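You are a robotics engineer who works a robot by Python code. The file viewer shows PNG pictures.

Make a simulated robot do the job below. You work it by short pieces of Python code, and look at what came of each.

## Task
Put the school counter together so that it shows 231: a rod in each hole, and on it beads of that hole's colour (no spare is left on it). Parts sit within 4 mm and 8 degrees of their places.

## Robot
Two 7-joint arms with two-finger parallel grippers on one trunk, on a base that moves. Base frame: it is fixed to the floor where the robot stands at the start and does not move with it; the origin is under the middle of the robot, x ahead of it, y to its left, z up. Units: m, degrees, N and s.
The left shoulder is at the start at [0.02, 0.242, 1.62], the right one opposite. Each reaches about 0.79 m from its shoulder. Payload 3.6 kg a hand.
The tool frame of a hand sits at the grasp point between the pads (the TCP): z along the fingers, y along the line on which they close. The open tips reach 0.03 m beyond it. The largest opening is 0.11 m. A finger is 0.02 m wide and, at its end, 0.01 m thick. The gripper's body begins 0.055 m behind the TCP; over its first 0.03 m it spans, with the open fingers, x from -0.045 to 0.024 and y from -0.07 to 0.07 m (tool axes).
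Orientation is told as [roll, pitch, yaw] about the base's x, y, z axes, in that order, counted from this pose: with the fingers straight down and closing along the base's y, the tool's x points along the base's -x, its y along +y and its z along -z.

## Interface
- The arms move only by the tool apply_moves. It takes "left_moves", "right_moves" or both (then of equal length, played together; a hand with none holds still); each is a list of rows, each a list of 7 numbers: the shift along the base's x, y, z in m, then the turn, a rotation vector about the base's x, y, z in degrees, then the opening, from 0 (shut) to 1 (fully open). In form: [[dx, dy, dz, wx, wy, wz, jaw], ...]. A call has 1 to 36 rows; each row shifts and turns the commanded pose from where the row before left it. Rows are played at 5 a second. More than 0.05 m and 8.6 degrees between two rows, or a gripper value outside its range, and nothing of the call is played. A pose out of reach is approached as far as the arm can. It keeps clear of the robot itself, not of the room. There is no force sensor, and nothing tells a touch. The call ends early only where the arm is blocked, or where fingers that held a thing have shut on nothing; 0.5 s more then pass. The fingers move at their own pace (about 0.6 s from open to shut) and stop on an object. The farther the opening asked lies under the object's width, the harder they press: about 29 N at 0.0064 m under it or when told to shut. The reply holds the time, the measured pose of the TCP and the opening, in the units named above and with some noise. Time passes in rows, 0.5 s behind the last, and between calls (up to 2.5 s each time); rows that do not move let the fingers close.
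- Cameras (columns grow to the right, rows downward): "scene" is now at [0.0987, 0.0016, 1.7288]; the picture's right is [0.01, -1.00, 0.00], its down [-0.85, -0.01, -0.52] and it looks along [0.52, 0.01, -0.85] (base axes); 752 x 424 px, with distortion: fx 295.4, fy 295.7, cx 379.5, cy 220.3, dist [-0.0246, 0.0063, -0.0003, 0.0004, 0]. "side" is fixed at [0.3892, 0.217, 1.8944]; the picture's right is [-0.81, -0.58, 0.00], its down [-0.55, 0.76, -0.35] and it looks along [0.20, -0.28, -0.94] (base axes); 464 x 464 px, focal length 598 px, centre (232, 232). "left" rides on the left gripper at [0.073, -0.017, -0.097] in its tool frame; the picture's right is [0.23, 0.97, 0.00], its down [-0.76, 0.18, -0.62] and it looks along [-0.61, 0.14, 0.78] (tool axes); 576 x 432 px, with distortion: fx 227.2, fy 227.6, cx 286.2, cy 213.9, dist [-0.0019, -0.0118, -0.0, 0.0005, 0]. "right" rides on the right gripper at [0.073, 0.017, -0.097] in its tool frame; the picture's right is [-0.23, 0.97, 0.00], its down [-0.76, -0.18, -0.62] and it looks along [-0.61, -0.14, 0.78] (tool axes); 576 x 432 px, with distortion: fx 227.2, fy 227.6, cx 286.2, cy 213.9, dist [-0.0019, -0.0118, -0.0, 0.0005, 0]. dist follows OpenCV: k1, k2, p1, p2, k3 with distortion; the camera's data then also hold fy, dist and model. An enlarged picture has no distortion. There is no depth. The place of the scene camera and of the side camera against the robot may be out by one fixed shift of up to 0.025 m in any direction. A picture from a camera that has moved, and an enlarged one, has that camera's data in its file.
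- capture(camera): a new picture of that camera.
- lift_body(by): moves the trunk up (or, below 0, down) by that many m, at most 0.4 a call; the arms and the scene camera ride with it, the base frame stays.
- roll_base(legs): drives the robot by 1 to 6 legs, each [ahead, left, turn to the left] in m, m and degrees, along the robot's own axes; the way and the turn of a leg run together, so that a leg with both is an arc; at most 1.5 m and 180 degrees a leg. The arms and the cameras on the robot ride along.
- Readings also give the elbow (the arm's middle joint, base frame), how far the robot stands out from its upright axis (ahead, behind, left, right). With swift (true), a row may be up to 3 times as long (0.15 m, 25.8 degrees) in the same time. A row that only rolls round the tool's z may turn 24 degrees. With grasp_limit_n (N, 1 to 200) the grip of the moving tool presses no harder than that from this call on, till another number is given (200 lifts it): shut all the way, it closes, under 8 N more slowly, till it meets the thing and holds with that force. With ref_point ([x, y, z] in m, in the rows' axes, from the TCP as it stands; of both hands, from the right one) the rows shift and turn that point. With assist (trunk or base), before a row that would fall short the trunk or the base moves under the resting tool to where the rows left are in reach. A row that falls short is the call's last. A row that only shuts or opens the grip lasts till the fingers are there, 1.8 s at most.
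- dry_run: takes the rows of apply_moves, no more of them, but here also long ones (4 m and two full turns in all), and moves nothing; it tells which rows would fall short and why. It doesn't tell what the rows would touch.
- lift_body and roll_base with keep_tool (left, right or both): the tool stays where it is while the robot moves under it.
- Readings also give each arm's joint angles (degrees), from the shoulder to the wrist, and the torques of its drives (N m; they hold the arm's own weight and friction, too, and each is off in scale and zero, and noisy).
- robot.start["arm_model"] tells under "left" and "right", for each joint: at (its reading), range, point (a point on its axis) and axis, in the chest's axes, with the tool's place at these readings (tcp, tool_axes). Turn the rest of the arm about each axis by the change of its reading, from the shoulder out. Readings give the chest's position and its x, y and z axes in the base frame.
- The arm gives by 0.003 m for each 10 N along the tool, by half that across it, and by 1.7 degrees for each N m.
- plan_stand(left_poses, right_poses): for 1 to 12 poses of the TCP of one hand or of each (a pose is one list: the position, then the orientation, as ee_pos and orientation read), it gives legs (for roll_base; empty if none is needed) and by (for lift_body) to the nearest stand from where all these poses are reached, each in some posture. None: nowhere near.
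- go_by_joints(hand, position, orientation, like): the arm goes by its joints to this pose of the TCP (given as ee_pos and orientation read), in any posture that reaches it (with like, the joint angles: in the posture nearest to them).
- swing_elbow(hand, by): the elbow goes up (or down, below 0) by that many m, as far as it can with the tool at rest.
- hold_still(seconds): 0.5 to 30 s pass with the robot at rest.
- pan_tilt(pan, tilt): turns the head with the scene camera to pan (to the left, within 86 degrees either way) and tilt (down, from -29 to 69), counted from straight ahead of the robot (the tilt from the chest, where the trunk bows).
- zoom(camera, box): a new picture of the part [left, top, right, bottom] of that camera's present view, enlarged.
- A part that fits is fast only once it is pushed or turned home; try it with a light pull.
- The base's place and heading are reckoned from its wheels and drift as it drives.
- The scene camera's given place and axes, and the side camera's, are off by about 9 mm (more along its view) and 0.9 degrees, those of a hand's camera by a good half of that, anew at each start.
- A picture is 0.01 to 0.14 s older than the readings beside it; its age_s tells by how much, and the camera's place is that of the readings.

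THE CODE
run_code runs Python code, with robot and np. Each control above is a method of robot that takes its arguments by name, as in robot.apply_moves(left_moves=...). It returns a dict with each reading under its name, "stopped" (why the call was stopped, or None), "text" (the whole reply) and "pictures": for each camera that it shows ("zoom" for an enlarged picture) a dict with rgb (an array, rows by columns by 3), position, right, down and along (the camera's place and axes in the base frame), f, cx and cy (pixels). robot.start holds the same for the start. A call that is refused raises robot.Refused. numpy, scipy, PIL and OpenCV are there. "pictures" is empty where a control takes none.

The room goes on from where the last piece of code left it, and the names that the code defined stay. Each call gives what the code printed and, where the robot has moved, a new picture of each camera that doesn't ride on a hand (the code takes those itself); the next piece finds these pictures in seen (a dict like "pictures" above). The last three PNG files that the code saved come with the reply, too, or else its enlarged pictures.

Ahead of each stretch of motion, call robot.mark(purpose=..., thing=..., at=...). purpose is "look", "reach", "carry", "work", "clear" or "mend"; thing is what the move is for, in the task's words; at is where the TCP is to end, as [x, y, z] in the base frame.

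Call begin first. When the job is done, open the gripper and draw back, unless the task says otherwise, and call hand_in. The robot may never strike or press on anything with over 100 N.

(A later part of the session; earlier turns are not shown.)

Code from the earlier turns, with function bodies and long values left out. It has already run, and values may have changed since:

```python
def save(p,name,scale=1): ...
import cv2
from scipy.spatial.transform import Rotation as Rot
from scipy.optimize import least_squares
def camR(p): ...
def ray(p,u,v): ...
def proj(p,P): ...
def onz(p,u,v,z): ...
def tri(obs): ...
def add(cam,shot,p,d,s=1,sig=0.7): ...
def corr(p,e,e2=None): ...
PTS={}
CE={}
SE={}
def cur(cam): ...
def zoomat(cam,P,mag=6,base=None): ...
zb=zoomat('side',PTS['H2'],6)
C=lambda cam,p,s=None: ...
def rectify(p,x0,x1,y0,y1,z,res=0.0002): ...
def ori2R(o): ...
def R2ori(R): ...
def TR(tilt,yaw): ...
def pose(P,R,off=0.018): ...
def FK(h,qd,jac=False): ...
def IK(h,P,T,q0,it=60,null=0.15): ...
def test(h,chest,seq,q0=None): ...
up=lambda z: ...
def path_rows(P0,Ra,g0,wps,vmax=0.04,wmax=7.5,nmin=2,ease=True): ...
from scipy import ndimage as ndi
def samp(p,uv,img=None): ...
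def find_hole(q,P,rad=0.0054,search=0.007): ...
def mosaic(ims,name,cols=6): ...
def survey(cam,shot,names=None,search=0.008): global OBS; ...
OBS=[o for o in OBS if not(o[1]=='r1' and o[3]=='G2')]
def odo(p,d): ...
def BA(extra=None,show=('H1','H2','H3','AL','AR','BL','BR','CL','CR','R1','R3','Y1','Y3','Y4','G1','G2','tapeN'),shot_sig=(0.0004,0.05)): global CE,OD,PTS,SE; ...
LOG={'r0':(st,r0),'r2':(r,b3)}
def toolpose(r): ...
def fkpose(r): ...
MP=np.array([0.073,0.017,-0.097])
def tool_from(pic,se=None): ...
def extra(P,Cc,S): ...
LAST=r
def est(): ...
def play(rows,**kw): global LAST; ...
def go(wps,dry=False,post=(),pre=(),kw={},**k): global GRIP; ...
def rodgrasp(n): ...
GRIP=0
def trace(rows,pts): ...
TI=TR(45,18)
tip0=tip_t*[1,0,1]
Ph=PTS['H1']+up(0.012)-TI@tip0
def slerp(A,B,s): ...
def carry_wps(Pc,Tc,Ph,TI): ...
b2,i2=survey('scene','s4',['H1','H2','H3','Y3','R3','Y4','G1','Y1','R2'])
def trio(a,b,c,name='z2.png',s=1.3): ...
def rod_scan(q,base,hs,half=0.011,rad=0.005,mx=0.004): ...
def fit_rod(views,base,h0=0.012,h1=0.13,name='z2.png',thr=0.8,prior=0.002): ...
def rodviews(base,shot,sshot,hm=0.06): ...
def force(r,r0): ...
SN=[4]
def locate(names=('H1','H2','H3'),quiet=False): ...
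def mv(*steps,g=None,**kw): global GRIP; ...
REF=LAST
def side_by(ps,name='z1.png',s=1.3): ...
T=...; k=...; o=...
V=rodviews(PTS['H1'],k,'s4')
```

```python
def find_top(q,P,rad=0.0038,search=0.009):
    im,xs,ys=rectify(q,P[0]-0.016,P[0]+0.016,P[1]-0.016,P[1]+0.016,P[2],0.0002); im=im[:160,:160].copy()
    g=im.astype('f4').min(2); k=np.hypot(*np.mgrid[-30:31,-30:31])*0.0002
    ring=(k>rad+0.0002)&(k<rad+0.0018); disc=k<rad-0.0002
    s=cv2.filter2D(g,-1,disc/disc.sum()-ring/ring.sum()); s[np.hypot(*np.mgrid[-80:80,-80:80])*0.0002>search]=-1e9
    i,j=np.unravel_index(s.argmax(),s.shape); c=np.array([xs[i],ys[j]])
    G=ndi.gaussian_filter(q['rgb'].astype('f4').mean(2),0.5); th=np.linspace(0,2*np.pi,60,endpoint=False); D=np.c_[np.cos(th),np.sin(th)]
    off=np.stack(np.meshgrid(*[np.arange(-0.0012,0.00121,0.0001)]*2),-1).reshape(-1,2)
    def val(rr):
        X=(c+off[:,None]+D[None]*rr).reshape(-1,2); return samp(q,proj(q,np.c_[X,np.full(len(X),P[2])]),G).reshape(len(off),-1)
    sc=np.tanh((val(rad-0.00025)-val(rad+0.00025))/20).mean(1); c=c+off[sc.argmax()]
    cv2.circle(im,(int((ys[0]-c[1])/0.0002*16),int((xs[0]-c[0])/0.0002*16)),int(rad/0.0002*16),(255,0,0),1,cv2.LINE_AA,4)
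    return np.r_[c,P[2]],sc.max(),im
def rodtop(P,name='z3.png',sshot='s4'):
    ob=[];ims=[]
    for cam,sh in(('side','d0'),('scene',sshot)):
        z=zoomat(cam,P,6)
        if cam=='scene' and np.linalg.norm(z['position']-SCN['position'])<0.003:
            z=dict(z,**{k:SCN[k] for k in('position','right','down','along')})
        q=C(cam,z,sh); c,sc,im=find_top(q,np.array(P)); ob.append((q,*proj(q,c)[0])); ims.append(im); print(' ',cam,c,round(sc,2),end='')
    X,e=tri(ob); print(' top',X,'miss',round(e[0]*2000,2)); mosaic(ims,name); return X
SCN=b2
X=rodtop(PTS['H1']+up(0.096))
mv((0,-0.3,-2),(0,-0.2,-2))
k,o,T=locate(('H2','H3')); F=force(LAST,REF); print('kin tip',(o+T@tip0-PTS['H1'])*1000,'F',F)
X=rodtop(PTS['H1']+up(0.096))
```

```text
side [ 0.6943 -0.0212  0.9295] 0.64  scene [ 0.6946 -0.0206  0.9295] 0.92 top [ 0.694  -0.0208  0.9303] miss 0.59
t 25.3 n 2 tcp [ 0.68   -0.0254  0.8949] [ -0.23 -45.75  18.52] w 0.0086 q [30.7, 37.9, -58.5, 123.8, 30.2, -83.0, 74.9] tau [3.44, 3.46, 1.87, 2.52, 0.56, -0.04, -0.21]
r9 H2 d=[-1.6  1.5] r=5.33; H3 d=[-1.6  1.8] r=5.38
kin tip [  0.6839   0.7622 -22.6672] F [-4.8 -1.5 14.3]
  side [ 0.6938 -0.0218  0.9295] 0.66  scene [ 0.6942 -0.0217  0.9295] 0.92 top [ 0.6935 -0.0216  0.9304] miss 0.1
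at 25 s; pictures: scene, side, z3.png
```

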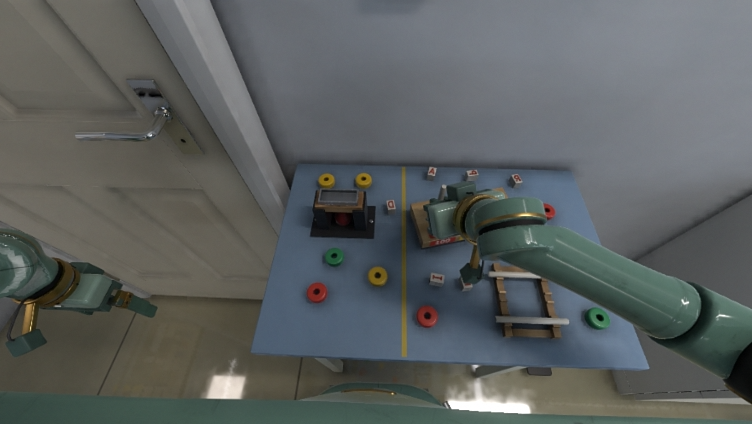

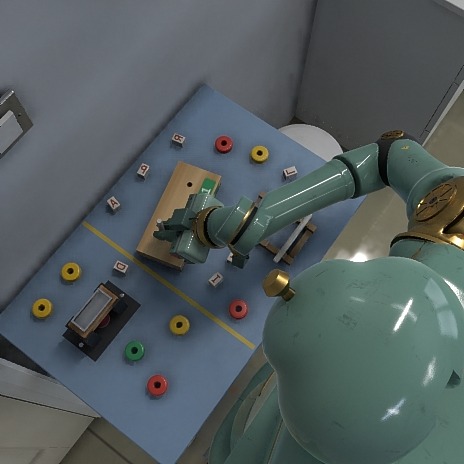

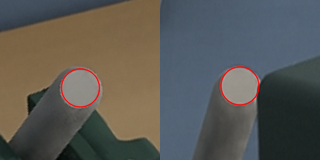

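```python
ya=TI[:,1]; rp=(PTS['H1']-up(0.012)-o).tolist()
mv((-0.3,-0.1,-3,*(ya*0.7)),(-0.3,-0.1,-3,*(ya*0.7)),ref_point=rp)
k,o,T=locate(('H2','H3')); F=force(LAST,REF); print('kin tip',(o+T@tip0-PTS['H1'])*1000,'F',F)
X=rodtop(PTS['H1']+up(0.096)); print(LAST['chest position'],LAST['chest axes'])
side_by([zoomat('right',PTS['H1']+up(0.02),3),zoomat('side',PTS['H1']+up(0.05),6)])
```

```text
t 26.0 n 2 tcp [ 0.6821 -0.0255  0.8938] [ -0.44 -45.11  18.67] w 0.0088 q [31.1, 37.4, -58.4, 123.2, 31.1, -83.5, 74.5] tau [-0.09, 4.31, -1.09, -0.32, 2.15, -0.46, -0.17]
r10 H2 d=[-0.8  0.1] r=5.29; H3 d=[-1.   0.9] r=5.32
kin tip [  1.7822   1.0379 -24.0401] F [-4.  -1.4 22.5]
  side [ 0.6962 -0.0201  0.9295] 0.68  scene [ 0.6971 -0.0202  0.9295] 0.93 top [ 0.6956 -0.0198  0.9314] miss 0.09
[0.2765, 0.0882, 1.23] [[0.9939, -0.0004, -0.1101], [0.0004, 1.0, -0.0004], [0.1101, 0.0004, 0.9939]]
at 26 s; pictures: scene, side, z3.png, z1.png
```

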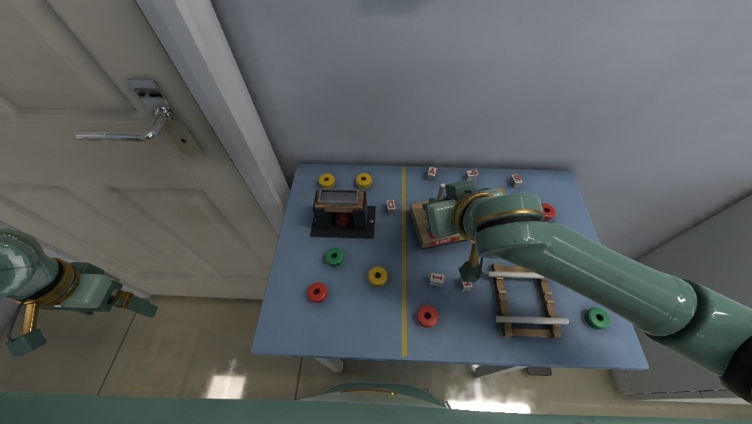

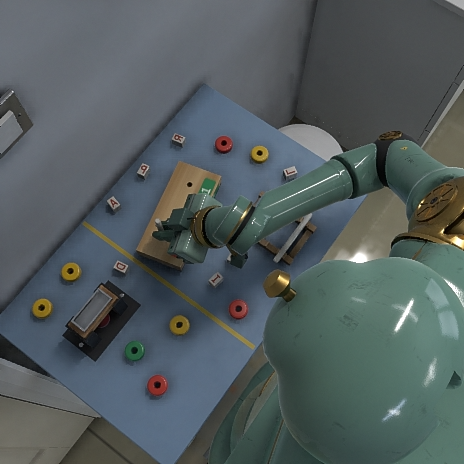

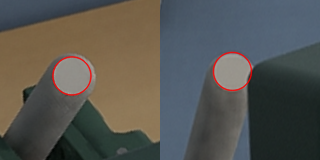

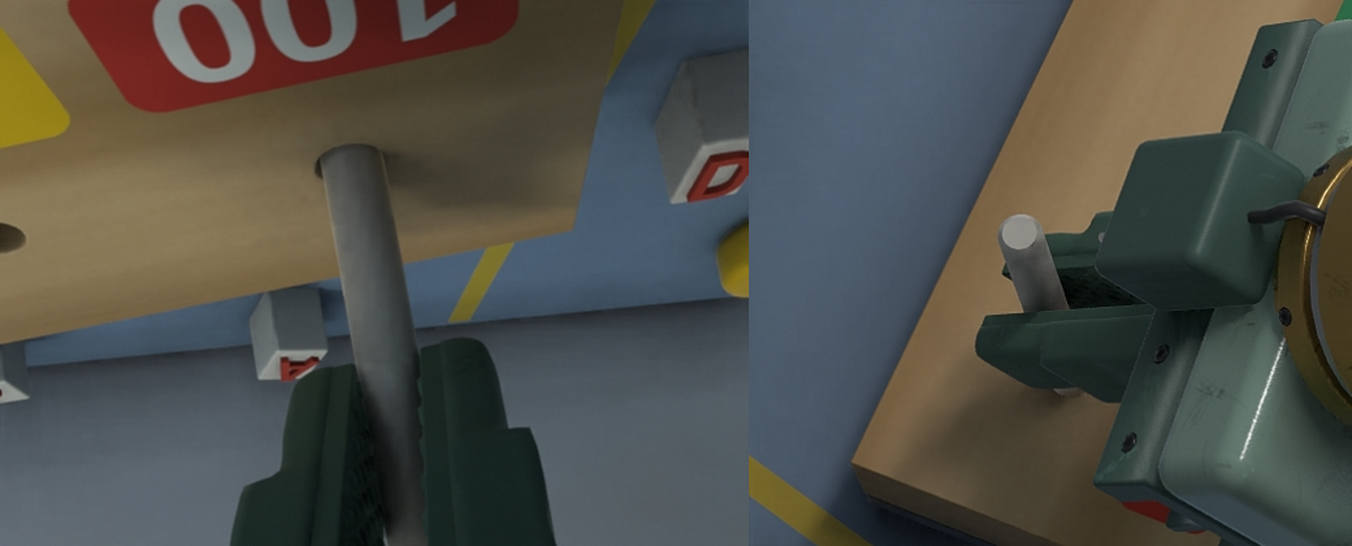

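```python
mv((0.3,-0.2,5,*(-ya*0.6)),(0.0,-0.2,5,*(-ya*0.5)),(0,0,3),(0,0,2),ref_point=rp)
k,o,T=locate(('H2','H3')); F=force(LAST,REF); print('kin tip',(o+T@tip0-PTS['H1'])*1000,'F',F)
X=rodtop(PTS['H1']+up(0.096))
side_by([zoomat('right',PTS['H1']+up(0.02),3),zoomat('side',PTS['H1']+up(0.05),6)])
ims=[]
for n in('H1','H2','H3'):
    P=PTS[n]; im=rectify(C('side',zb,'d0'),P[0]-.008,P[0]+.008,P[1]-.008,P[1]+.008,P[2],0.00005)[0][:320,:320]; ims.append(np.clip(im.astype(float)*5,0,255).astype('u1'))
mosaic(ims,'z2.png')
```

```text
t 27.2 n 4 tcp [ 0.6814 -0.0266  0.8983] [ -0.27 -44.85  18.49] w 0.0087 q [31.2, 37.5, -57.8, 124.2, 32.4, -84.9, 74.7] tau [7.25, 2.42, 4.65, 7.6, -0.36, 0.09, -0.11]
r11 H2 d=[-1.8 -0. ] r=5.33; H3 d=[-2.   0.5] r=5.34
kin tip [  1.151    0.0296 -19.4154] F [ 2.3  1.  -1.5]
  side [ 0.6977 -0.0228  0.9295] 0.65  scene [ 0.7001 -0.0229  0.9295] 0.92 top [ 0.696  -0.0217  0.9345] miss 0.06
at 27 s; pictures: scene, side, z3.png, z1.png, z2.png
```

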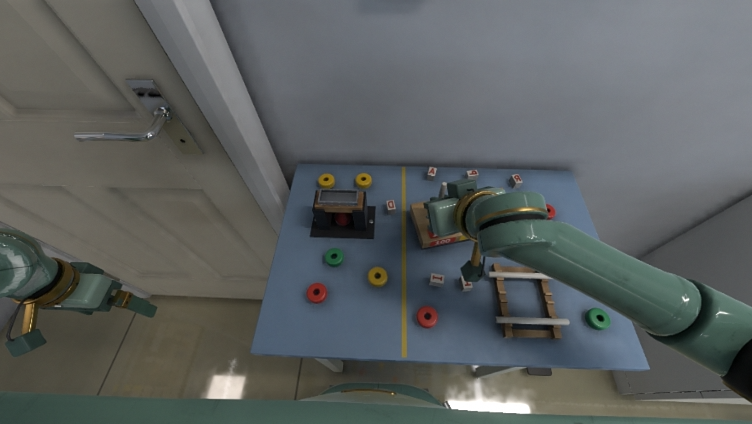

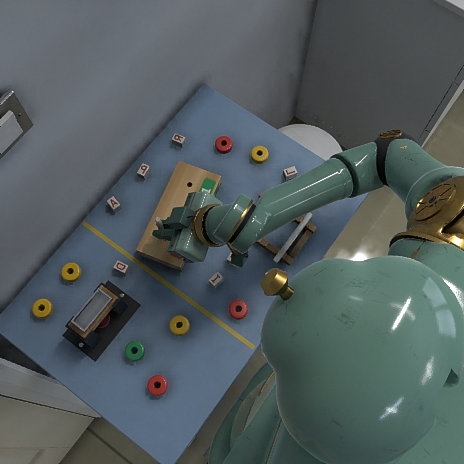

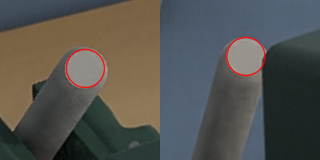

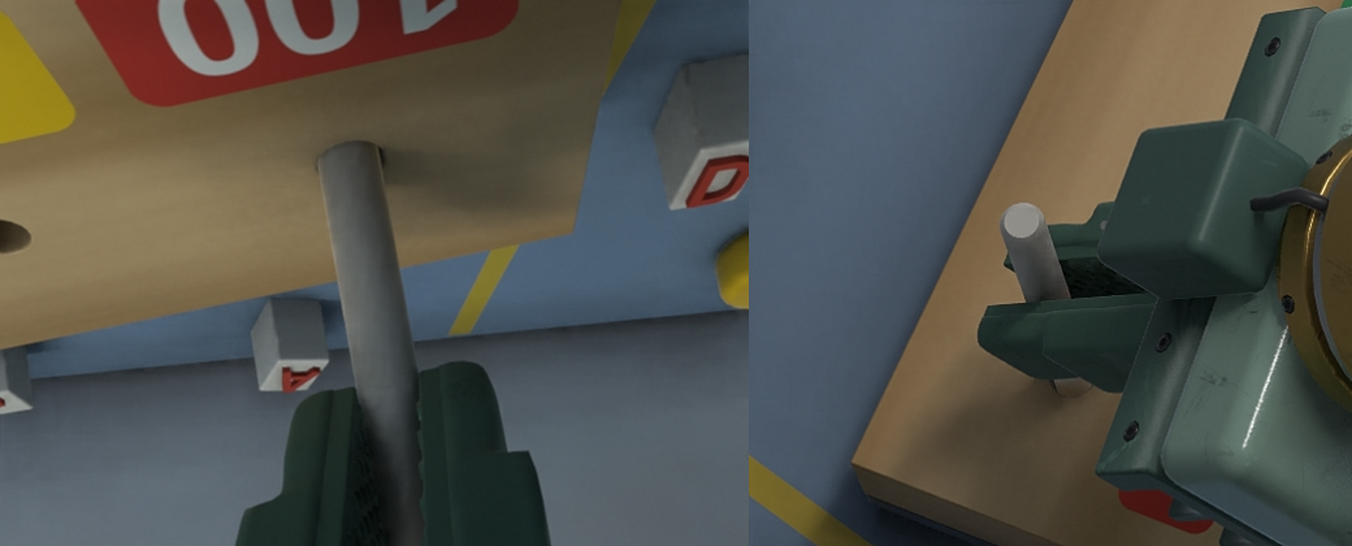

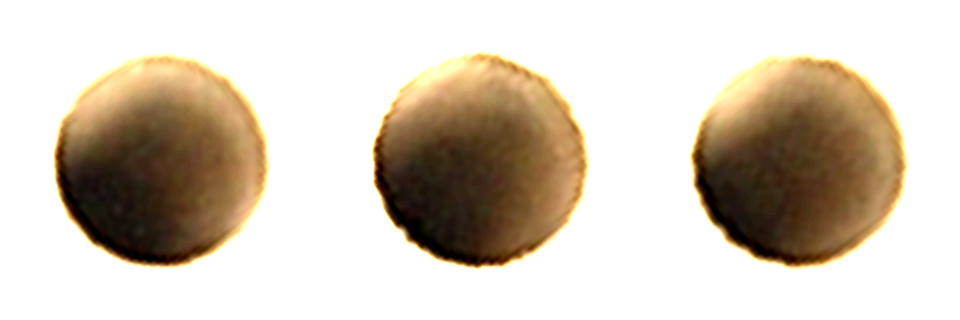

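```python
acc=[zoomat('side',PTS['H3']+[0,0.02,0],6) for i in range(12)]
print([float(np.abs(a['rgb'].astype(float)-acc[0]['rgb']).mean()) for a in acc[:4]])
zm=dict(acc[0],rgb=np.mean([a['rgb'] for a in acc],0).astype('f4'))
ims=[];ims2=[]
for n,zz in(('H1',zb),('H2',zb),('H3',zb),('H3',zm)):
    P=PTS[n]; q=C('side',dict(zz,rgb=zz['rgb'].astype('f4')),'d0'); im=rectify(q,P[0]-.008,P[0]+.008,P[1]-.008,P[1]+.008,P[2],0.00005)[0][:320,:320]
    im=ndi.gaussian_filter(im,(3,3,0)); im=np.clip(im*12,0,255).astype('u1'); ims2.append(im.copy())
    v=(P-q['position']); t=v[:2]/-v[2]
    for dep,col in((0.022,(0,255,0)),(0.028,(255,0,0))):
        cv2.circle(im,(int(160+t[1]*dep/0.00005),int(160+t[0]*dep/0.00005)),108,col,1)
    ims.append(im)
    u=t/np.linalg.norm(t); ss=np.arange(-0.0054,0.001,0.0004); w=np.array([-u[1],u[0]])
    prof=np.mean([samp(q,proj(q,np.c_[P[:2]+ss[:,None]*u+w*e,np.full(len(ss),P[2])])) for e in np.linspace(-.0012,.0012,9)],0)
    print(n,'depth',np.round((0.0054-ss)/np.linalg.norm(t)*1000,1)); print(np.round(prof.T,1))
mosaic(ims2+ims,'z2.png',4)
```

```text
[0.0, 0.7995782550535078, 0.8001387237415775, 0.7994915527150218]
H1 depth [29.2 28.1 27.  25.9 24.9 23.8 22.7 21.6 20.5 19.5 18.4 17.3 16.2 15.1 14.  13. ]
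[[85.7 14.9  4.   4.9  5.   5.6  5.9  6.4  7.4  8.2  9.9 12.3 13.6 15.  15.2 16.4]
 [71.7  9.4  1.8  3.3  3.9  4.4  4.3  4.3  5.   5.5  6.7  7.8  8.4 10.  10.5 11.2]
 [52.1  4.   0.5  1.8  2.5  3.1  3.1  2.7  2.9  3.1  3.9  4.4  4.5  5.6  5.8  6.1]]
H2 depth [26.  25.1 24.1 23.1 22.2 21.2 20.2 19.3 18.3 17.3 16.4 15.4 14.5 13.5 12.5 11.6]
[[84.8 10.9  2.2  5.   5.7  6.5  7.1  8.   9.   9.8 10.8 11.3 11.7 13.2 15.  16.7]
 [71.5  6.7  0.8  3.3  3.9  4.6  5.   5.6  6.2  6.8  7.6  7.5  7.9  8.9 10.2 11.5]
 [52.7  2.1  0.1  2.4  2.8  2.9  2.9  3.2  3.8  4.2  4.6  4.4  4.4  4.9  5.3  5.6]]
H3 depth [23.3 22.5 21.6 20.7 19.9 19.  18.2 17.3 16.4 15.6 14.7 13.8 13.  12.1 11.2 10.4]
[[71.6 12.6  4.1  6.1  6.9  8.   9.2  9.7 10.7 11.9 12.5 12.9 14.7 15.2 16.1 17.2]
 [59.4  7.8  2.2  4.1  4.4  5.5  6.5  7.1  7.4  7.8  7.6  8.   9.8 10.5 11.3 12.3]
 [42.   3.2  0.8  2.7  3.   3.3  3.7  3.4  3.5  4.1  4.1  4.1  4.9  5.2  5.5  6.1]]
H3 depth [23.3 22.5 21.6 20.7 19.9 19.  18.2 17.3 16.4 15.6 14.7 13.8 13.  12.1 11.2 10.4]
[[82.7 13.7  4.8  6.1  6.6  7.5  8.5  9.4 10.3 10.6 11.1 11.6 12.8 14.2 15.6 17. ]
 [69.3  8.8  2.5  4.1  4.5  5.   5.6  6.1  6.7  6.6  6.9  7.1  7.9  8.7  9.9 11. ]
 [50.3  3.4  0.9  2.3  2.7  2.9  3.2  3.5  3.9  3.6  3.5  3.5  3.9  4.2  4.7  5.3]]
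at 27 s; pictures: z2.png
```

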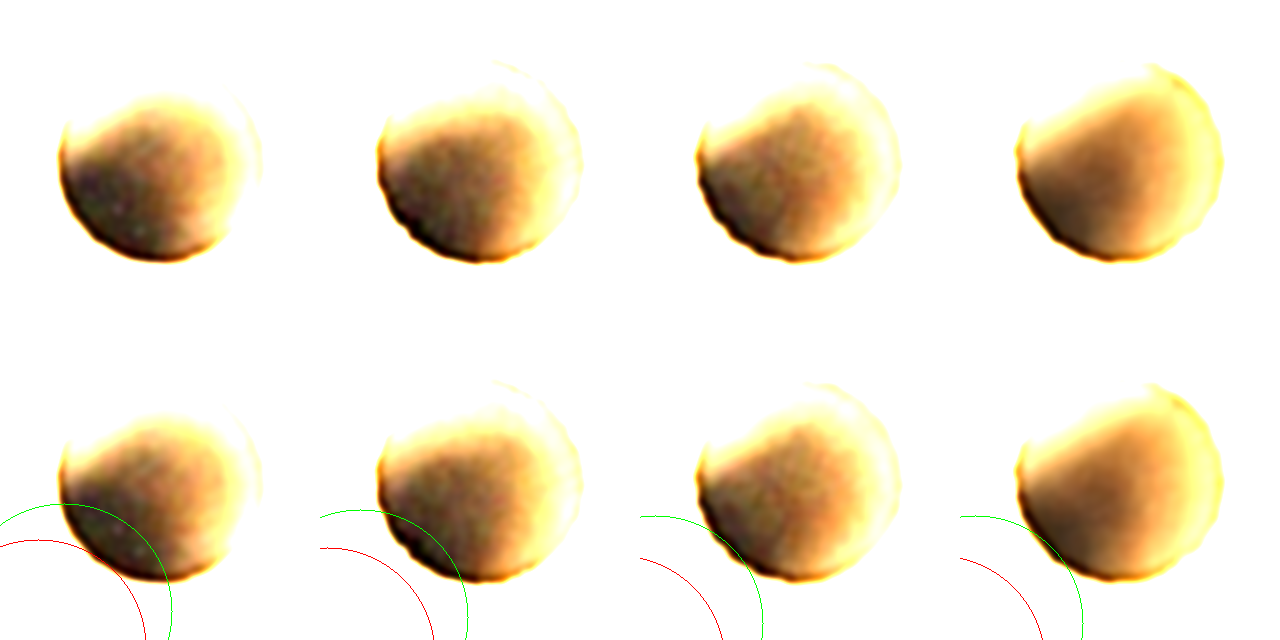

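```python
mv((-0.3,0,9),(-0.2,0,11),(0,0,0),(0,0,-4),(0,0,-10),(0,0,-9.5))
k,o,T=locate(('H2','H3')); F=force(LAST,REF); print('kin tip',(o+T@tip0-PTS['H1'])*1000,'F',F)
X=rodtop(PTS['H1']+up(0.097))
if F[2]<8:
    rp=(PTS['H1']-up(0.012)-o).tolist()
    mv(*[(-0.6,-0.45,-4.5,*(ya*0.45))]*4,ref_point=rp)
    k,o,T=locate(('H2','H3')); F=force(LAST,REF); print('kin tip',(o+T@tip0-PTS['H1'])*1000,'F',F)
    X=rodtop(PTS['H1']+up(0.097))
side_by([zoomat('right',PTS['H1']+up(0.02),3),zoomat('side',PTS['H1']+up(0.05),6)])
```

```text
t 28.9 n 6 tcp [ 0.6805 -0.0279  0.894 ] [ -0.1  -45.12  18.35] w 0.0087 q [30.2, 37.6, -57.6, 123.9, 31.1, -83.7, 74.2] tau [6.11, 2.97, 4.04, 6.55, -0.37, 0.0, -0.24]
r12 H2 d=[-2. -0.] r=5.29; H3 d=[-2.6  0.8] r=5.33
kin tip [  0.3732  -0.4906 -23.4308] F [1.3 1.1 2.2]
  side [ 0.6942 -0.0226  0.9305] 0.66  scene [ 0.6939 -0.0226  0.9305] 0.89 top [ 0.6944 -0.0228  0.9299] miss 0.0
t 29.9 n 4 tcp [ 0.6797 -0.0282  0.8866] [ -0.05 -44.25  18.63] w 0.0091 q [31.1, 38.0, -59.0, 122.7, 31.4, -82.5, 74.4] tau [0.52, 4.94, -1.04, -1.41, 2.05, -0.95, -0.28]
r13 H2 d=[-1.6  0.3] r=5.29; H3 d=[-1.8  0.8] r=5.31
kin tip [ -1.6115  -1.151  -31.2432] F [-6.  -0.7 23.7]
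  side [ 0.6932 -0.023   0.9305] 0.68  scene [ 0.6933 -0.0234  0.9305] 0.84 top [ 0.6931 -0.0232  0.9307] miss 0.39
at 30 s; pictures: scene, side, z3.png, z1.png
```

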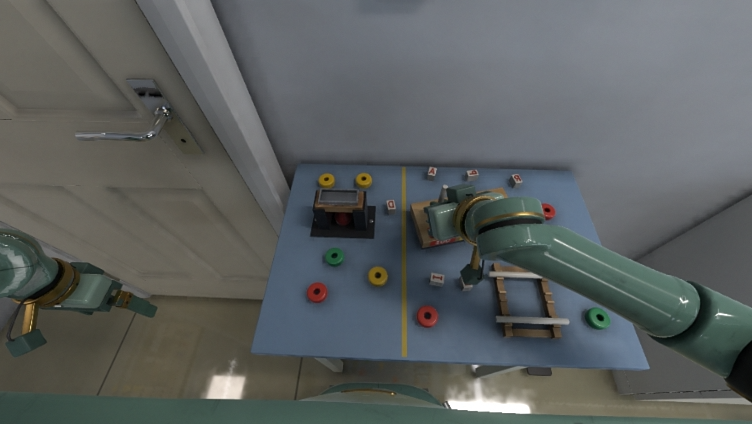

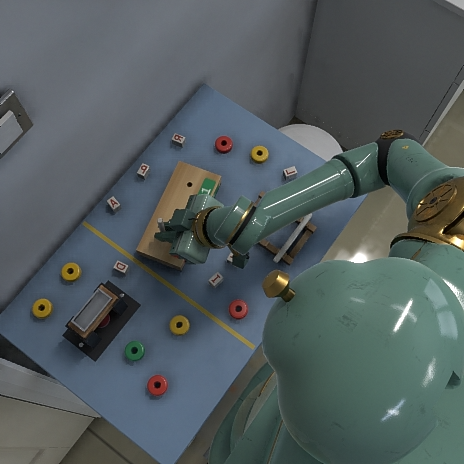

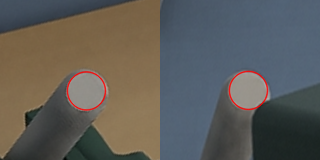

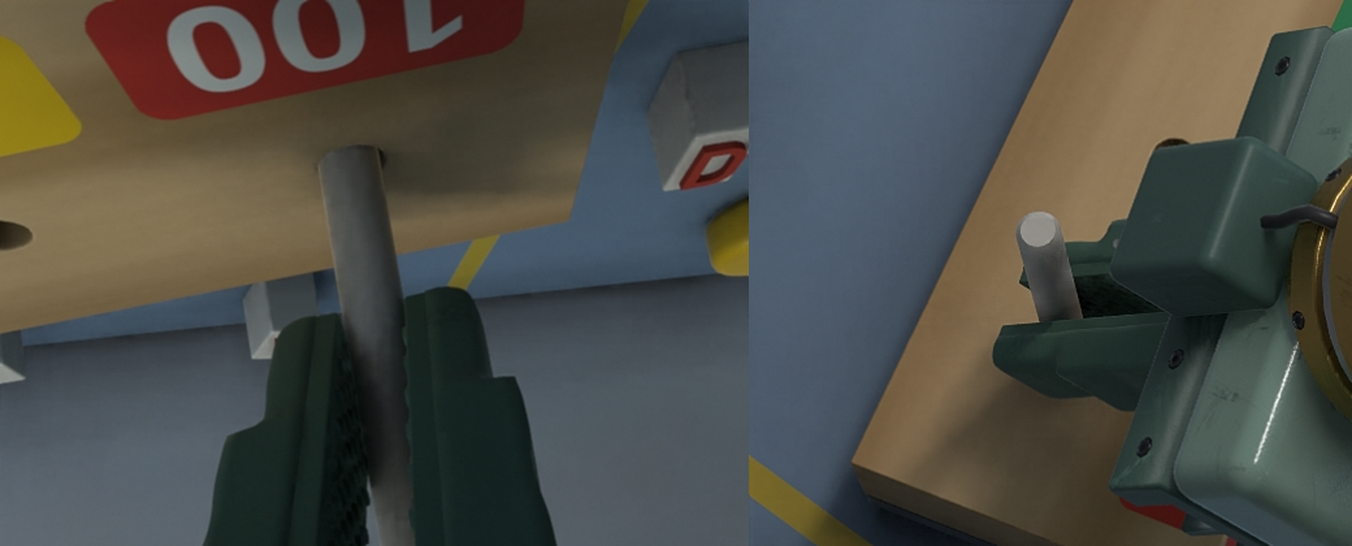

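```python
rp=(PTS['H1']-up(0.012)-o).tolist()
mv((1.1,0.9,5.5,*(-ya*0.5)),(1.1,0.9,5.5,*(-ya*0.5)),(0,0,2.5),ref_point=rp)
k,o,T=locate(('H2',)); F=force(LAST,REF); print('kin tip',(o+T@tip0-PTS['H1'])*1000,'F',F)
X=rodtop(PTS['H1']+up(0.097))
# wood thickness at the front right corner, from the earlier hand picture
q=C('right',LOG['r3'][1]); Pk=PTS['bFR']
for dz in (0,0.022,0.026,0.028,0.030,0.035): print(dz,proj(q,Pk-up(dz))*2)
save(LOG['r3'][1]['rgb'][90:170,480:576],'z1.png',8)
```

```text
t 30.8 n 3 tcp [ 0.6816 -0.0271  0.8884] [ -0.29 -43.86  18.41] w 0.0086 q [31.2, 37.5, -58.6, 123.0, 32.3, -84.3, 74.8] tau [7.95, 2.15, 5.38, 7.32, -1.2, 0.37, -0.18]
r14 H2 d=[-1.   0.2] r=5.28
kin tip [ -0.1628  -1.1617 -29.5066] F [-1.6 -0.7  0.5]
  side [ 0.6948 -0.0229  0.9305] 0.68  scene [ 0.6962 -0.0227  0.9305] 0.83 top [ 0.6938 -0.0221  0.9335] miss 0.22
0 [[1156.9736  258.5019]]
0.022 [[1078.3453  292.4955]]
0.026 [[1066.106   297.6985]]
0.028 [[1060.2093  300.1991]]
0.03 [[1054.4566  302.6349]]
0.035 [[1040.681   308.4542]]
at 31 s; pictures: scene, side, z3.png, z1.png
```

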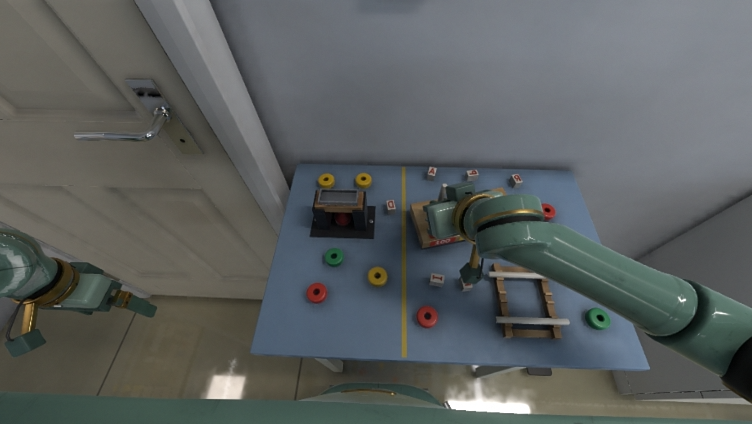

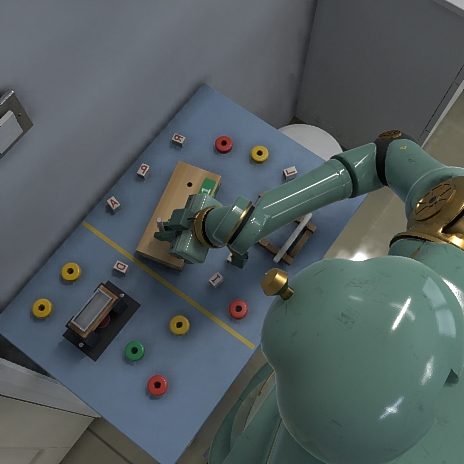

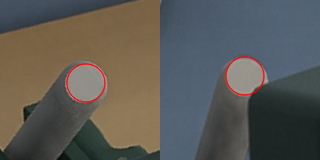

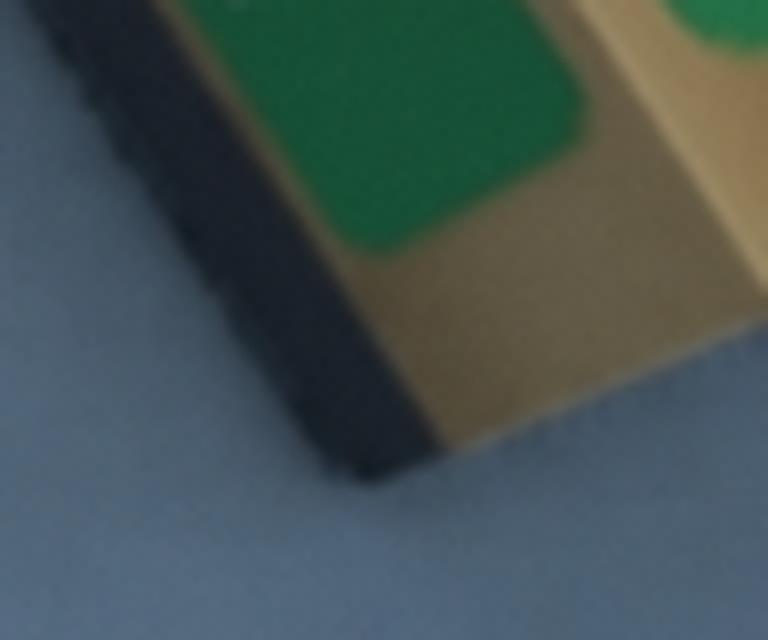

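```python
hd=np.array([np.cos(np.radians(18)),np.sin(np.radians(18)),0])
def back_to_rod(n):
    P,T=est(); Pg,Tg=rodgrasp(n); a=P-hd*0.03+up(0.015); b=Pg+[0,-0.003,0.035]
    return [(a,T,0.024),((a+b)/2+up(0.02)+[-0.01,0,0],slerp(T,Tg,0.5),0.024),(b,Tg,0.024),(Pg,Tg,0.024)],Pg
w,Pg=back_to_rod('C'); go(w,dry=True)
w,Pg=back_to_rod('A'); rows=go(w,dry=True); trace(rows,[[0,0,0.03],MP])
mv((0.3,0.2,-4)); print(force(LAST,REF))
robot.mark(purpose='clear',thing='rod',at=w[0][0].tolist())
mv((0,0,0),g=0.024)
X=rodtop(PTS['H1']+up(0.097))
```

```text
25 every row is in reach
25 every row is in reach
[ 0.671 -0.03   0.894] [ 0.691 -0.024  0.873] [ 0.552 -0.051  0.914]
[ 0.653 -0.037  0.903] [ 0.672 -0.03   0.882] [ 0.534 -0.058  0.923]
[ 0.645 -0.044  0.904] [ 0.664 -0.038  0.882] [ 0.525 -0.064  0.925]
[ 0.638 -0.052  0.905] [ 0.657 -0.046  0.882] [ 0.519 -0.068  0.929]
[ 0.632 -0.06   0.905] [ 0.651 -0.054  0.882] [ 0.514 -0.071  0.935]
[ 0.628 -0.068  0.906] [ 0.645 -0.062  0.882] [ 0.511 -0.072  0.943]
[ 0.624 -0.076  0.906] [ 0.64  -0.069  0.881] [ 0.51  -0.073  0.952]
[ 0.621 -0.083  0.906] [ 0.635 -0.077  0.88 ] [ 0.512 -0.074  0.963]
[ 0.618 -0.091  0.906] [ 0.63  -0.084  0.88 ] [ 0.516 -0.076  0.973]
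[ 0.615 -0.099  0.906] [ 0.626 -0.091  0.879] [ 0.522 -0.079  0.983]
[ 0.613 -0.107  0.906] [ 0.622 -0.098  0.879] [ 0.528 -0.085  0.992]
[ 0.61  -0.114  0.906] [ 0.617 -0.105  0.879] [ 0.534 -0.091  1.   ]
[ 0.607 -0.122  0.906] [ 0.613 -0.112  0.879] [ 0.539 -0.099  1.005]
[ 0.604 -0.131  0.906] [ 0.609 -0.12   0.878] [ 0.545 -0.109  1.011]
[ 0.601 -0.141  0.905] [ 0.604 -0.129  0.878] [ 0.552 -0.12   1.015]
[ 0.597 -0.152  0.903] [ 0.6   -0.138  0.876] [ 0.561 -0.134  1.019]
[ 0.594 -0.162  0.901] [ 0.596 -0.147  0.875] [ 0.57  -0.149  1.02 ]
[ 0.592 -0.172  0.898] [ 0.592 -0.155  0.873] [ 0.578 -0.165  1.019]
[ 0.589 -0.181  0.894] [ 0.589 -0.163  0.87 ] [ 0.586 -0.18   1.016]
[ 0.587 -0.189  0.889] [ 0.587 -0.169  0.866] [ 0.592 -0.195  1.011]
[ 0.585 -0.195  0.883] [ 0.585 -0.174  0.861] [ 0.597 -0.206  1.005]
[ 0.584 -0.199  0.877] [ 0.584 -0.178  0.856] [ 0.6   -0.214  0.998]
[ 0.584 -0.2    0.87 ] [ 0.584 -0.179  0.848] [ 0.601 -0.217  0.99 ]
[ 0.584 -0.199  0.847] [ 0.584 -0.177  0.826] [ 0.601 -0.216  0.968]
[ 0.584 -0.197  0.834] [ 0.584 -0.176  0.813] [ 0.601 -0.214  0.955]
t 31.3 n 1 tcp [ 0.6805 -0.0269  0.8863] [ -0.24 -44.11  18.38] w 0.0086 q [31.0, 37.5, -58.7, 122.8, 31.6, -83.7, 74.8] tau [7.31, 2.11, 4.88, 6.94, -0.79, 0.21, -0.2]
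[-1.  -0.7  1.1]
t 31.9 n 1 tcp [ 0.6819 -0.0277  0.8867] [ -0.26 -43.98  18.34] w 0.0238 q [31.1, 37.4, -58.7, 122.5, 31.8, -83.6, 74.6] tau [6.72, 2.13, 4.52, 7.21, -0.74, 0.31, -0.15]
  side [ 0.6954 -0.022   0.9305] 0.66  scene [ 0.6954 -0.0221  0.9305] 0.86 top [ 0.6954 -0.0221  0.9305] miss 0.1
at 32 s; pictures: scene, side, z3.png
```

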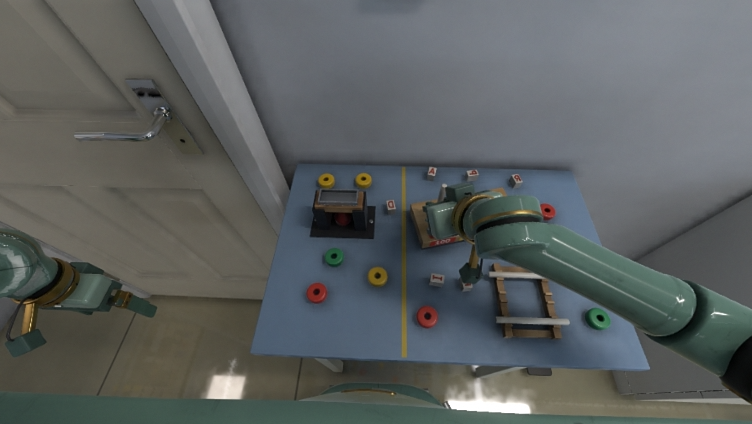

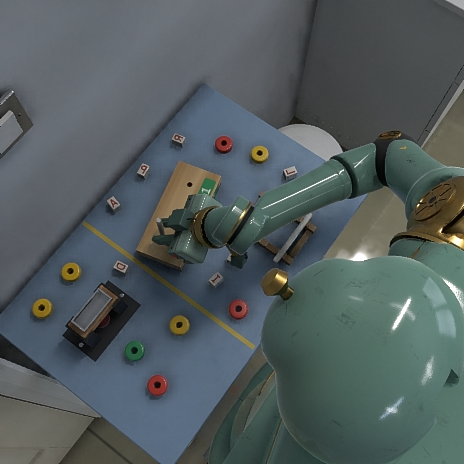

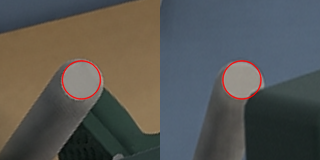

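```python
TOP={'H1':X}
def back_to_rod(n):
    P,T=est(); Pg,Tg=rodgrasp(n); a=P-hd*0.036+up(0.015); b=Pg+[0,-0.003,0.035]
    return [(a,T,0.024),((a+b)/2+up(0.02)+[-0.01,0,0],slerp(T,Tg,0.5),0.024),(b,Tg,0.024),(Pg,Tg,0.024)],Pg
w,Pg=back_to_rod('A')
robot.mark(purpose='reach',thing='rod',at=Pg.tolist())
go(w); print(Pg)
zA=zoomat('right',PTS['AL']+[0,-0.035,0],2.2)
side_by([zA,zoomat('scene',Pg,4)])
acc=[zoomat('side',PTS['H2'],6) for i in range(25)]
zm=dict(acc[0],rgb=np.mean([a['rgb'] for a in acc],0).astype('f4'))
P=PTS['H2']; q=C('side',zm,'d0'); im=rectify(q,P[0]-.008,P[0]+.008,P[1]-.008,P[1]+.008,P[2],0.00004)[0][:400,:400]
im=np.clip(im*12,0,255).astype('u1'); im2=im.copy(); v=(P-q['position']); t=v[:2]/-v[2]
cv2.circle(im2,(int(200+t[1]*0.0225/0.00004),int(200+t[0]*0.0225/0.00004)),135,(0,255,0),1); mosaic([im,im2],'z2.png')
```

```text
t 37.5 n 25 tcp [ 0.5838 -0.1958  0.8337] [  0.23  45.11 -90.25] w 0.0238 q [7.2, 61.6, -27.7, 101.8, 122.4, -71.2, 114.7] tau [5.37, 8.35, 5.35, 5.52, 0.46, 0.39, -0.1]
[ 0.5838 -0.1973  0.8344]
at 37 s; pictures: scene, side, z1.png, z2.png
```

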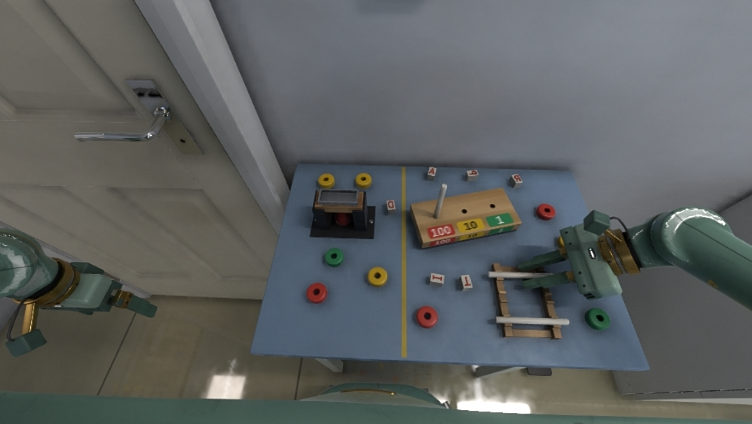

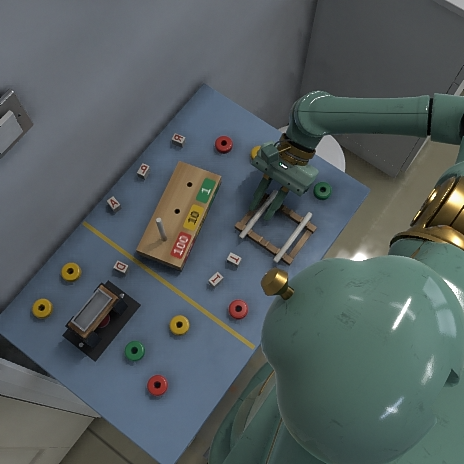

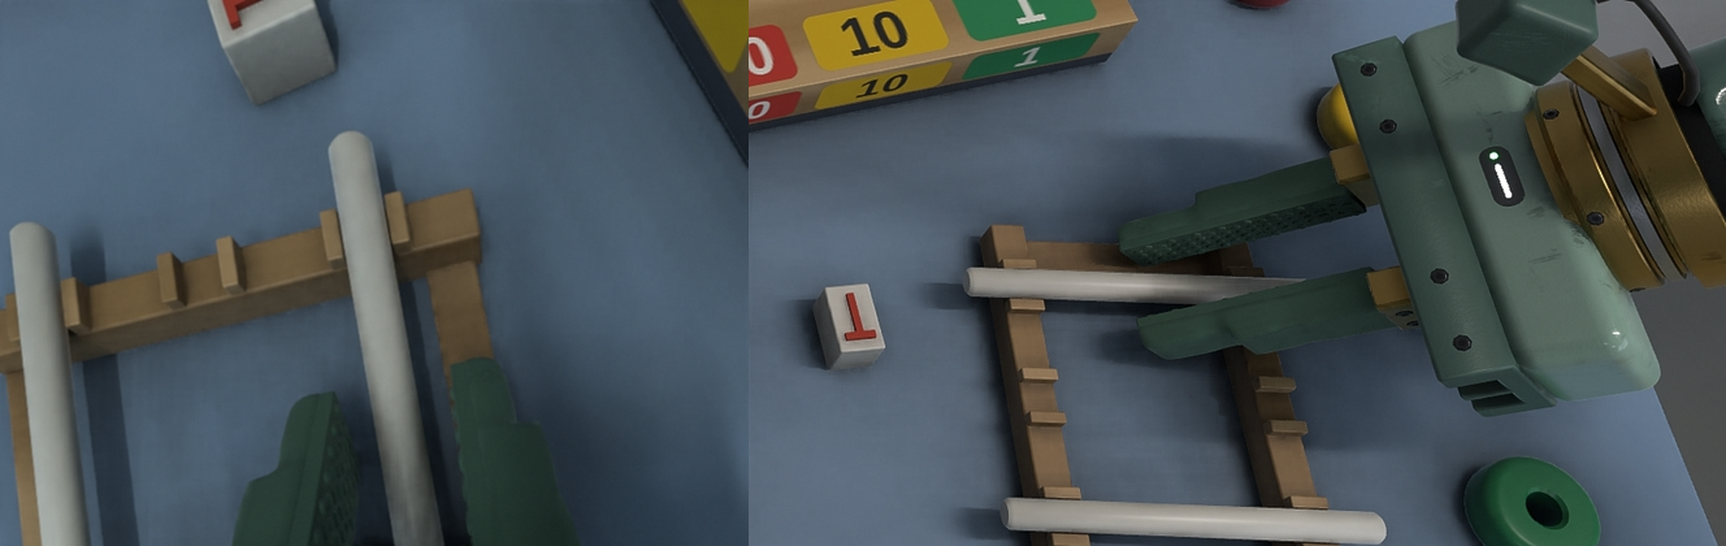

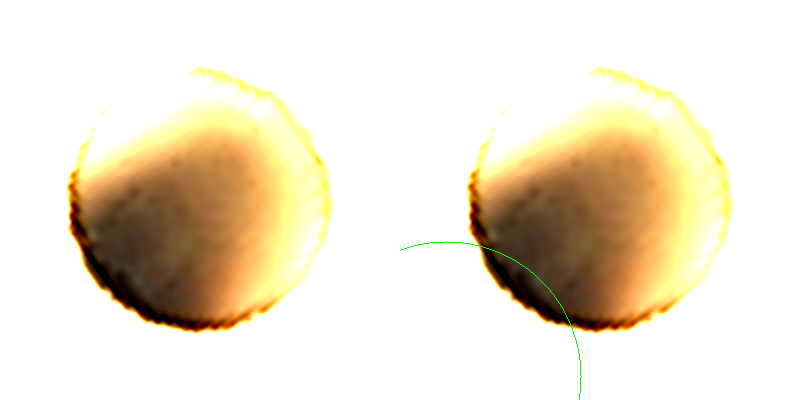

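```python
play([[0]*7]); GRIP=0
Pc,Tc=est(); tip_t=(PTS['AL']-Pc)@Tc; dir_t=((PTS['AL']-PTS['AR'])/np.linalg.norm(PTS['AL']-PTS['AR']))@Tc; print(tip_t,dir_t)
tip0=tip_t*[1,0,1]; Ph=PTS['H2']+up(0.006)-TI@tip0
if 0.007<LAST['right_grip_width']<0.011:
    robot.mark(purpose='carry',thing='rod',at=(Ph-up(0.028)).tolist())
    go([(Pc+up(0.035),Tc,0),([0.657,-0.145,0.935],TR(-18,-82),0)])
    ims=[];ims2=[]
    k,o,T=locate(('H2','H3'))
    for n in('H2','H3'):
        acc=[zoomat('right',PTS[n],6) for i in range(12)]
        zm=dict(acc[0],rgb=np.mean([a['rgb'] for a in acc],0).astype('f4'))
        P=PTS[n]; q=C('right',zm,k); im=rectify(q,P[0]-.008,P[0]+.008,P[1]-.008,P[1]+.008,P[2],0.00004)[0][:400,:400]
        inner=im[120:280,120:280]; lo,hi=np.percentile(inner,1),np.percentile(inner,90); print(lo,hi)
        im=np.clip((im-lo+3)/(hi-lo+3)*230,0,255).astype('u1'); im2=im.copy(); v=(P-q['position']); t=v[:2]/-v[2]
        for dep,col in((0.0225,(0,255,0)),(0.028,(255,0,0))): cv2.circle(im2,(int(200+t[1]*dep/0.00004),int(200+t[0]*dep/0.00004)),135,col,1)
        ims+=[im,im2]; ims2.append(zm['rgb'].astype('u1')[:420])
    mosaic(ims,'z2.png'); mosaic(ims2,'z1.png')
```

```text
t 38.0 n 1 tcp [ 0.584  -0.1958  0.8334] [  0.18  45.1  -90.28] w 0.0087 q [7.3, 61.5, -27.8, 101.6, 122.4, -71.3, 114.7] tau [5.31, 8.15, 5.57, 5.41, 0.49, 0.35, -0.11]
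[ 0.0487 -0.0001  0.0695] [0.706  0.0006 0.7082]
t 40.1 n 8 tcp [ 0.6549 -0.1456  0.935 ] [  0.14  17.81 -82.21] w 0.0087 q [46.6, 53.5, -47.9, 111.9, 111.6, -105.7, 162.2] tau [8.47, 4.8, 6.22, 4.81, 0.15, 0.4, -0.21]
r15 H2 d=[-0.4  0.5] r=5.36; H3 d=[-0.4  0.6] r=5.41
0.9227827 12.618671
3.9169123 18.813425
at 40 s; pictures: scene, side, z2.png, z1.png
```

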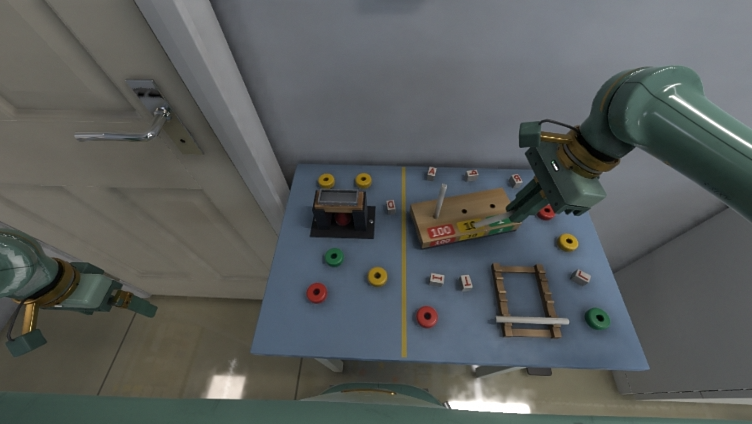

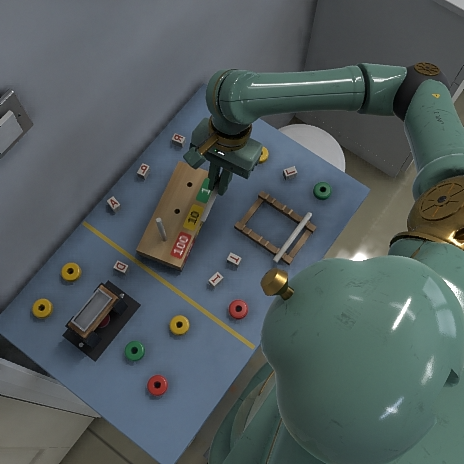

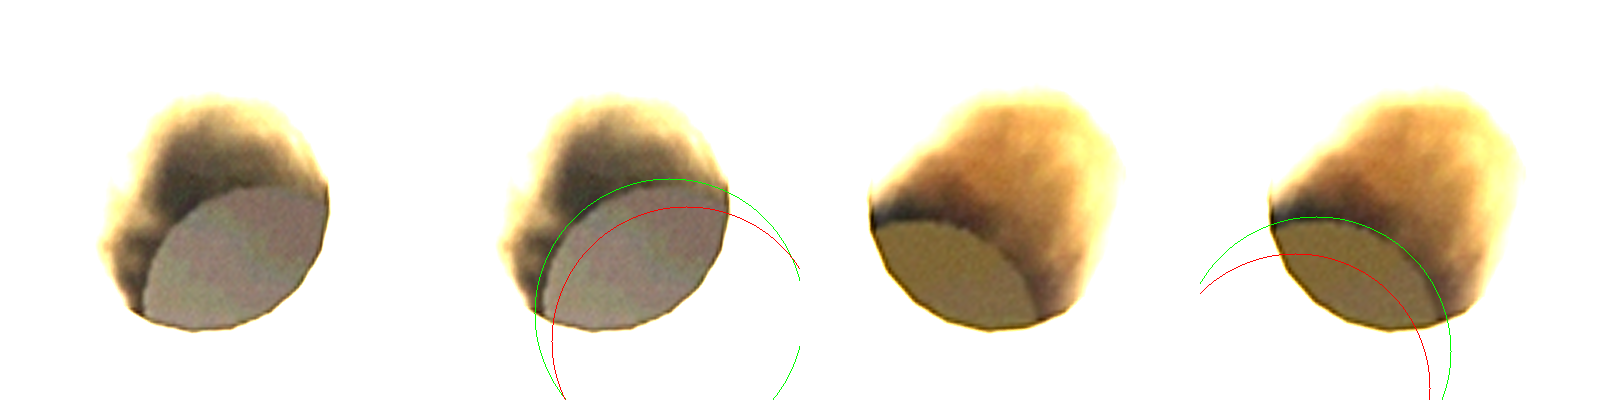

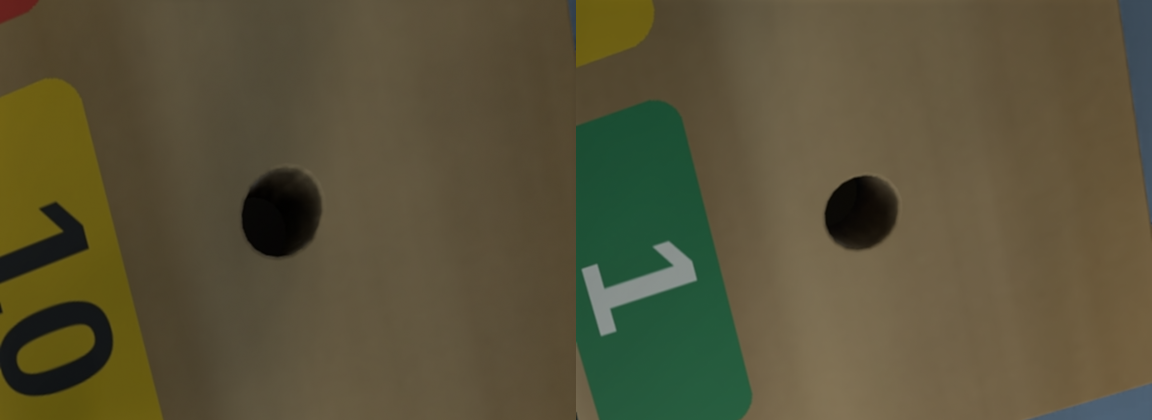

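```python
P,T=est(); b=Ph+up(0.015)
w=[((P+b)/2+up(0.006),slerp(T,TI,0.5),0),(b,TI,0),(Ph,TI,0)]
rows=go(w,dry=True)
def lowest(rows,pt):
    P,T=est(); out=[]
    for rw in rows:
        P=P+rw[:3]; T=Rot.from_rotvec(np.radians(rw[3:6])).as_matrix()@T; out.append(P+T@np.array(pt))
    return np.array(out)
tp=lowest(rows,tip0); print(tp[::3], tp[:-2,2].min())
ok=robot.dry_run(right_moves=rows.tolist())['text'].startswith('every')
if ok and tp[:-2,2].min()>0.848:
    go(w)
    k,o,T=locate(('H2','H3')); print('kin tip',(o+T@tip0-PTS['H2'])*1000, T@dir_t)
    V=rodviews(PTS['H2'],k,'s4'); x=fit_rod([(V[0][0],[(0.008,0.06)]),(V[1][0],[(0.006,0.02),(0.078,0.122)]),(V[2][0],[(0.095,0.122)])],PTS['H2'],h0=0.004)
    REF=LAST
    side_by([zoomat('right',PTS['H2']+up(0.02),3),V[1][0]])
```

```text
21 every row is in reach
[[ 0.6457 -0.0784  0.8831]
 [ 0.6458 -0.0785  0.8777]
 [ 0.6506 -0.0801  0.8719]
 [ 0.6604 -0.0813  0.8661]
 [ 0.6775 -0.0825  0.86  ]
 [ 0.6989 -0.0818  0.8568]
 [ 0.7096 -0.08    0.8546]] 0.854640518287103
t 44.7 n 21 tcp [ 0.6966 -0.0851  0.9233] [ -0.26 -44.89  18.02] w 0.0087 q [36.6, 49.9, -57.5, 127.2, 39.5, -77.9, 73.9] tau [7.11, 4.19, 5.43, 6.47, -0.77, 0.29, -0.09]
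r16 H2 d=[-0.2 -0.2] r=5.35; H3 d=[-0.2 -0.2] r=5.40
kin tip [ 0.5822 -0.8025  6.5868] [ 0.0005 -0.0023 -1.    ]
view 0 n [-0.188   0.9822] cnt 95 h 0.008 0.058 w 0.0098 off -1.0
view 1 n [0.6556 0.7551] cnt 109 h 0.006 0.122 w 0.01 off 0.05
view 2 n [0.423  0.9061] cnt 52 h 0.095 0.122 w 0.0099 off -0.45
offset mm [ 1.263  -0.7267] lean deg [-0.1355 -0.0969] medres mm 0.04337554758065737
at 45 s; pictures: scene, side, z2.png, z1.png
```

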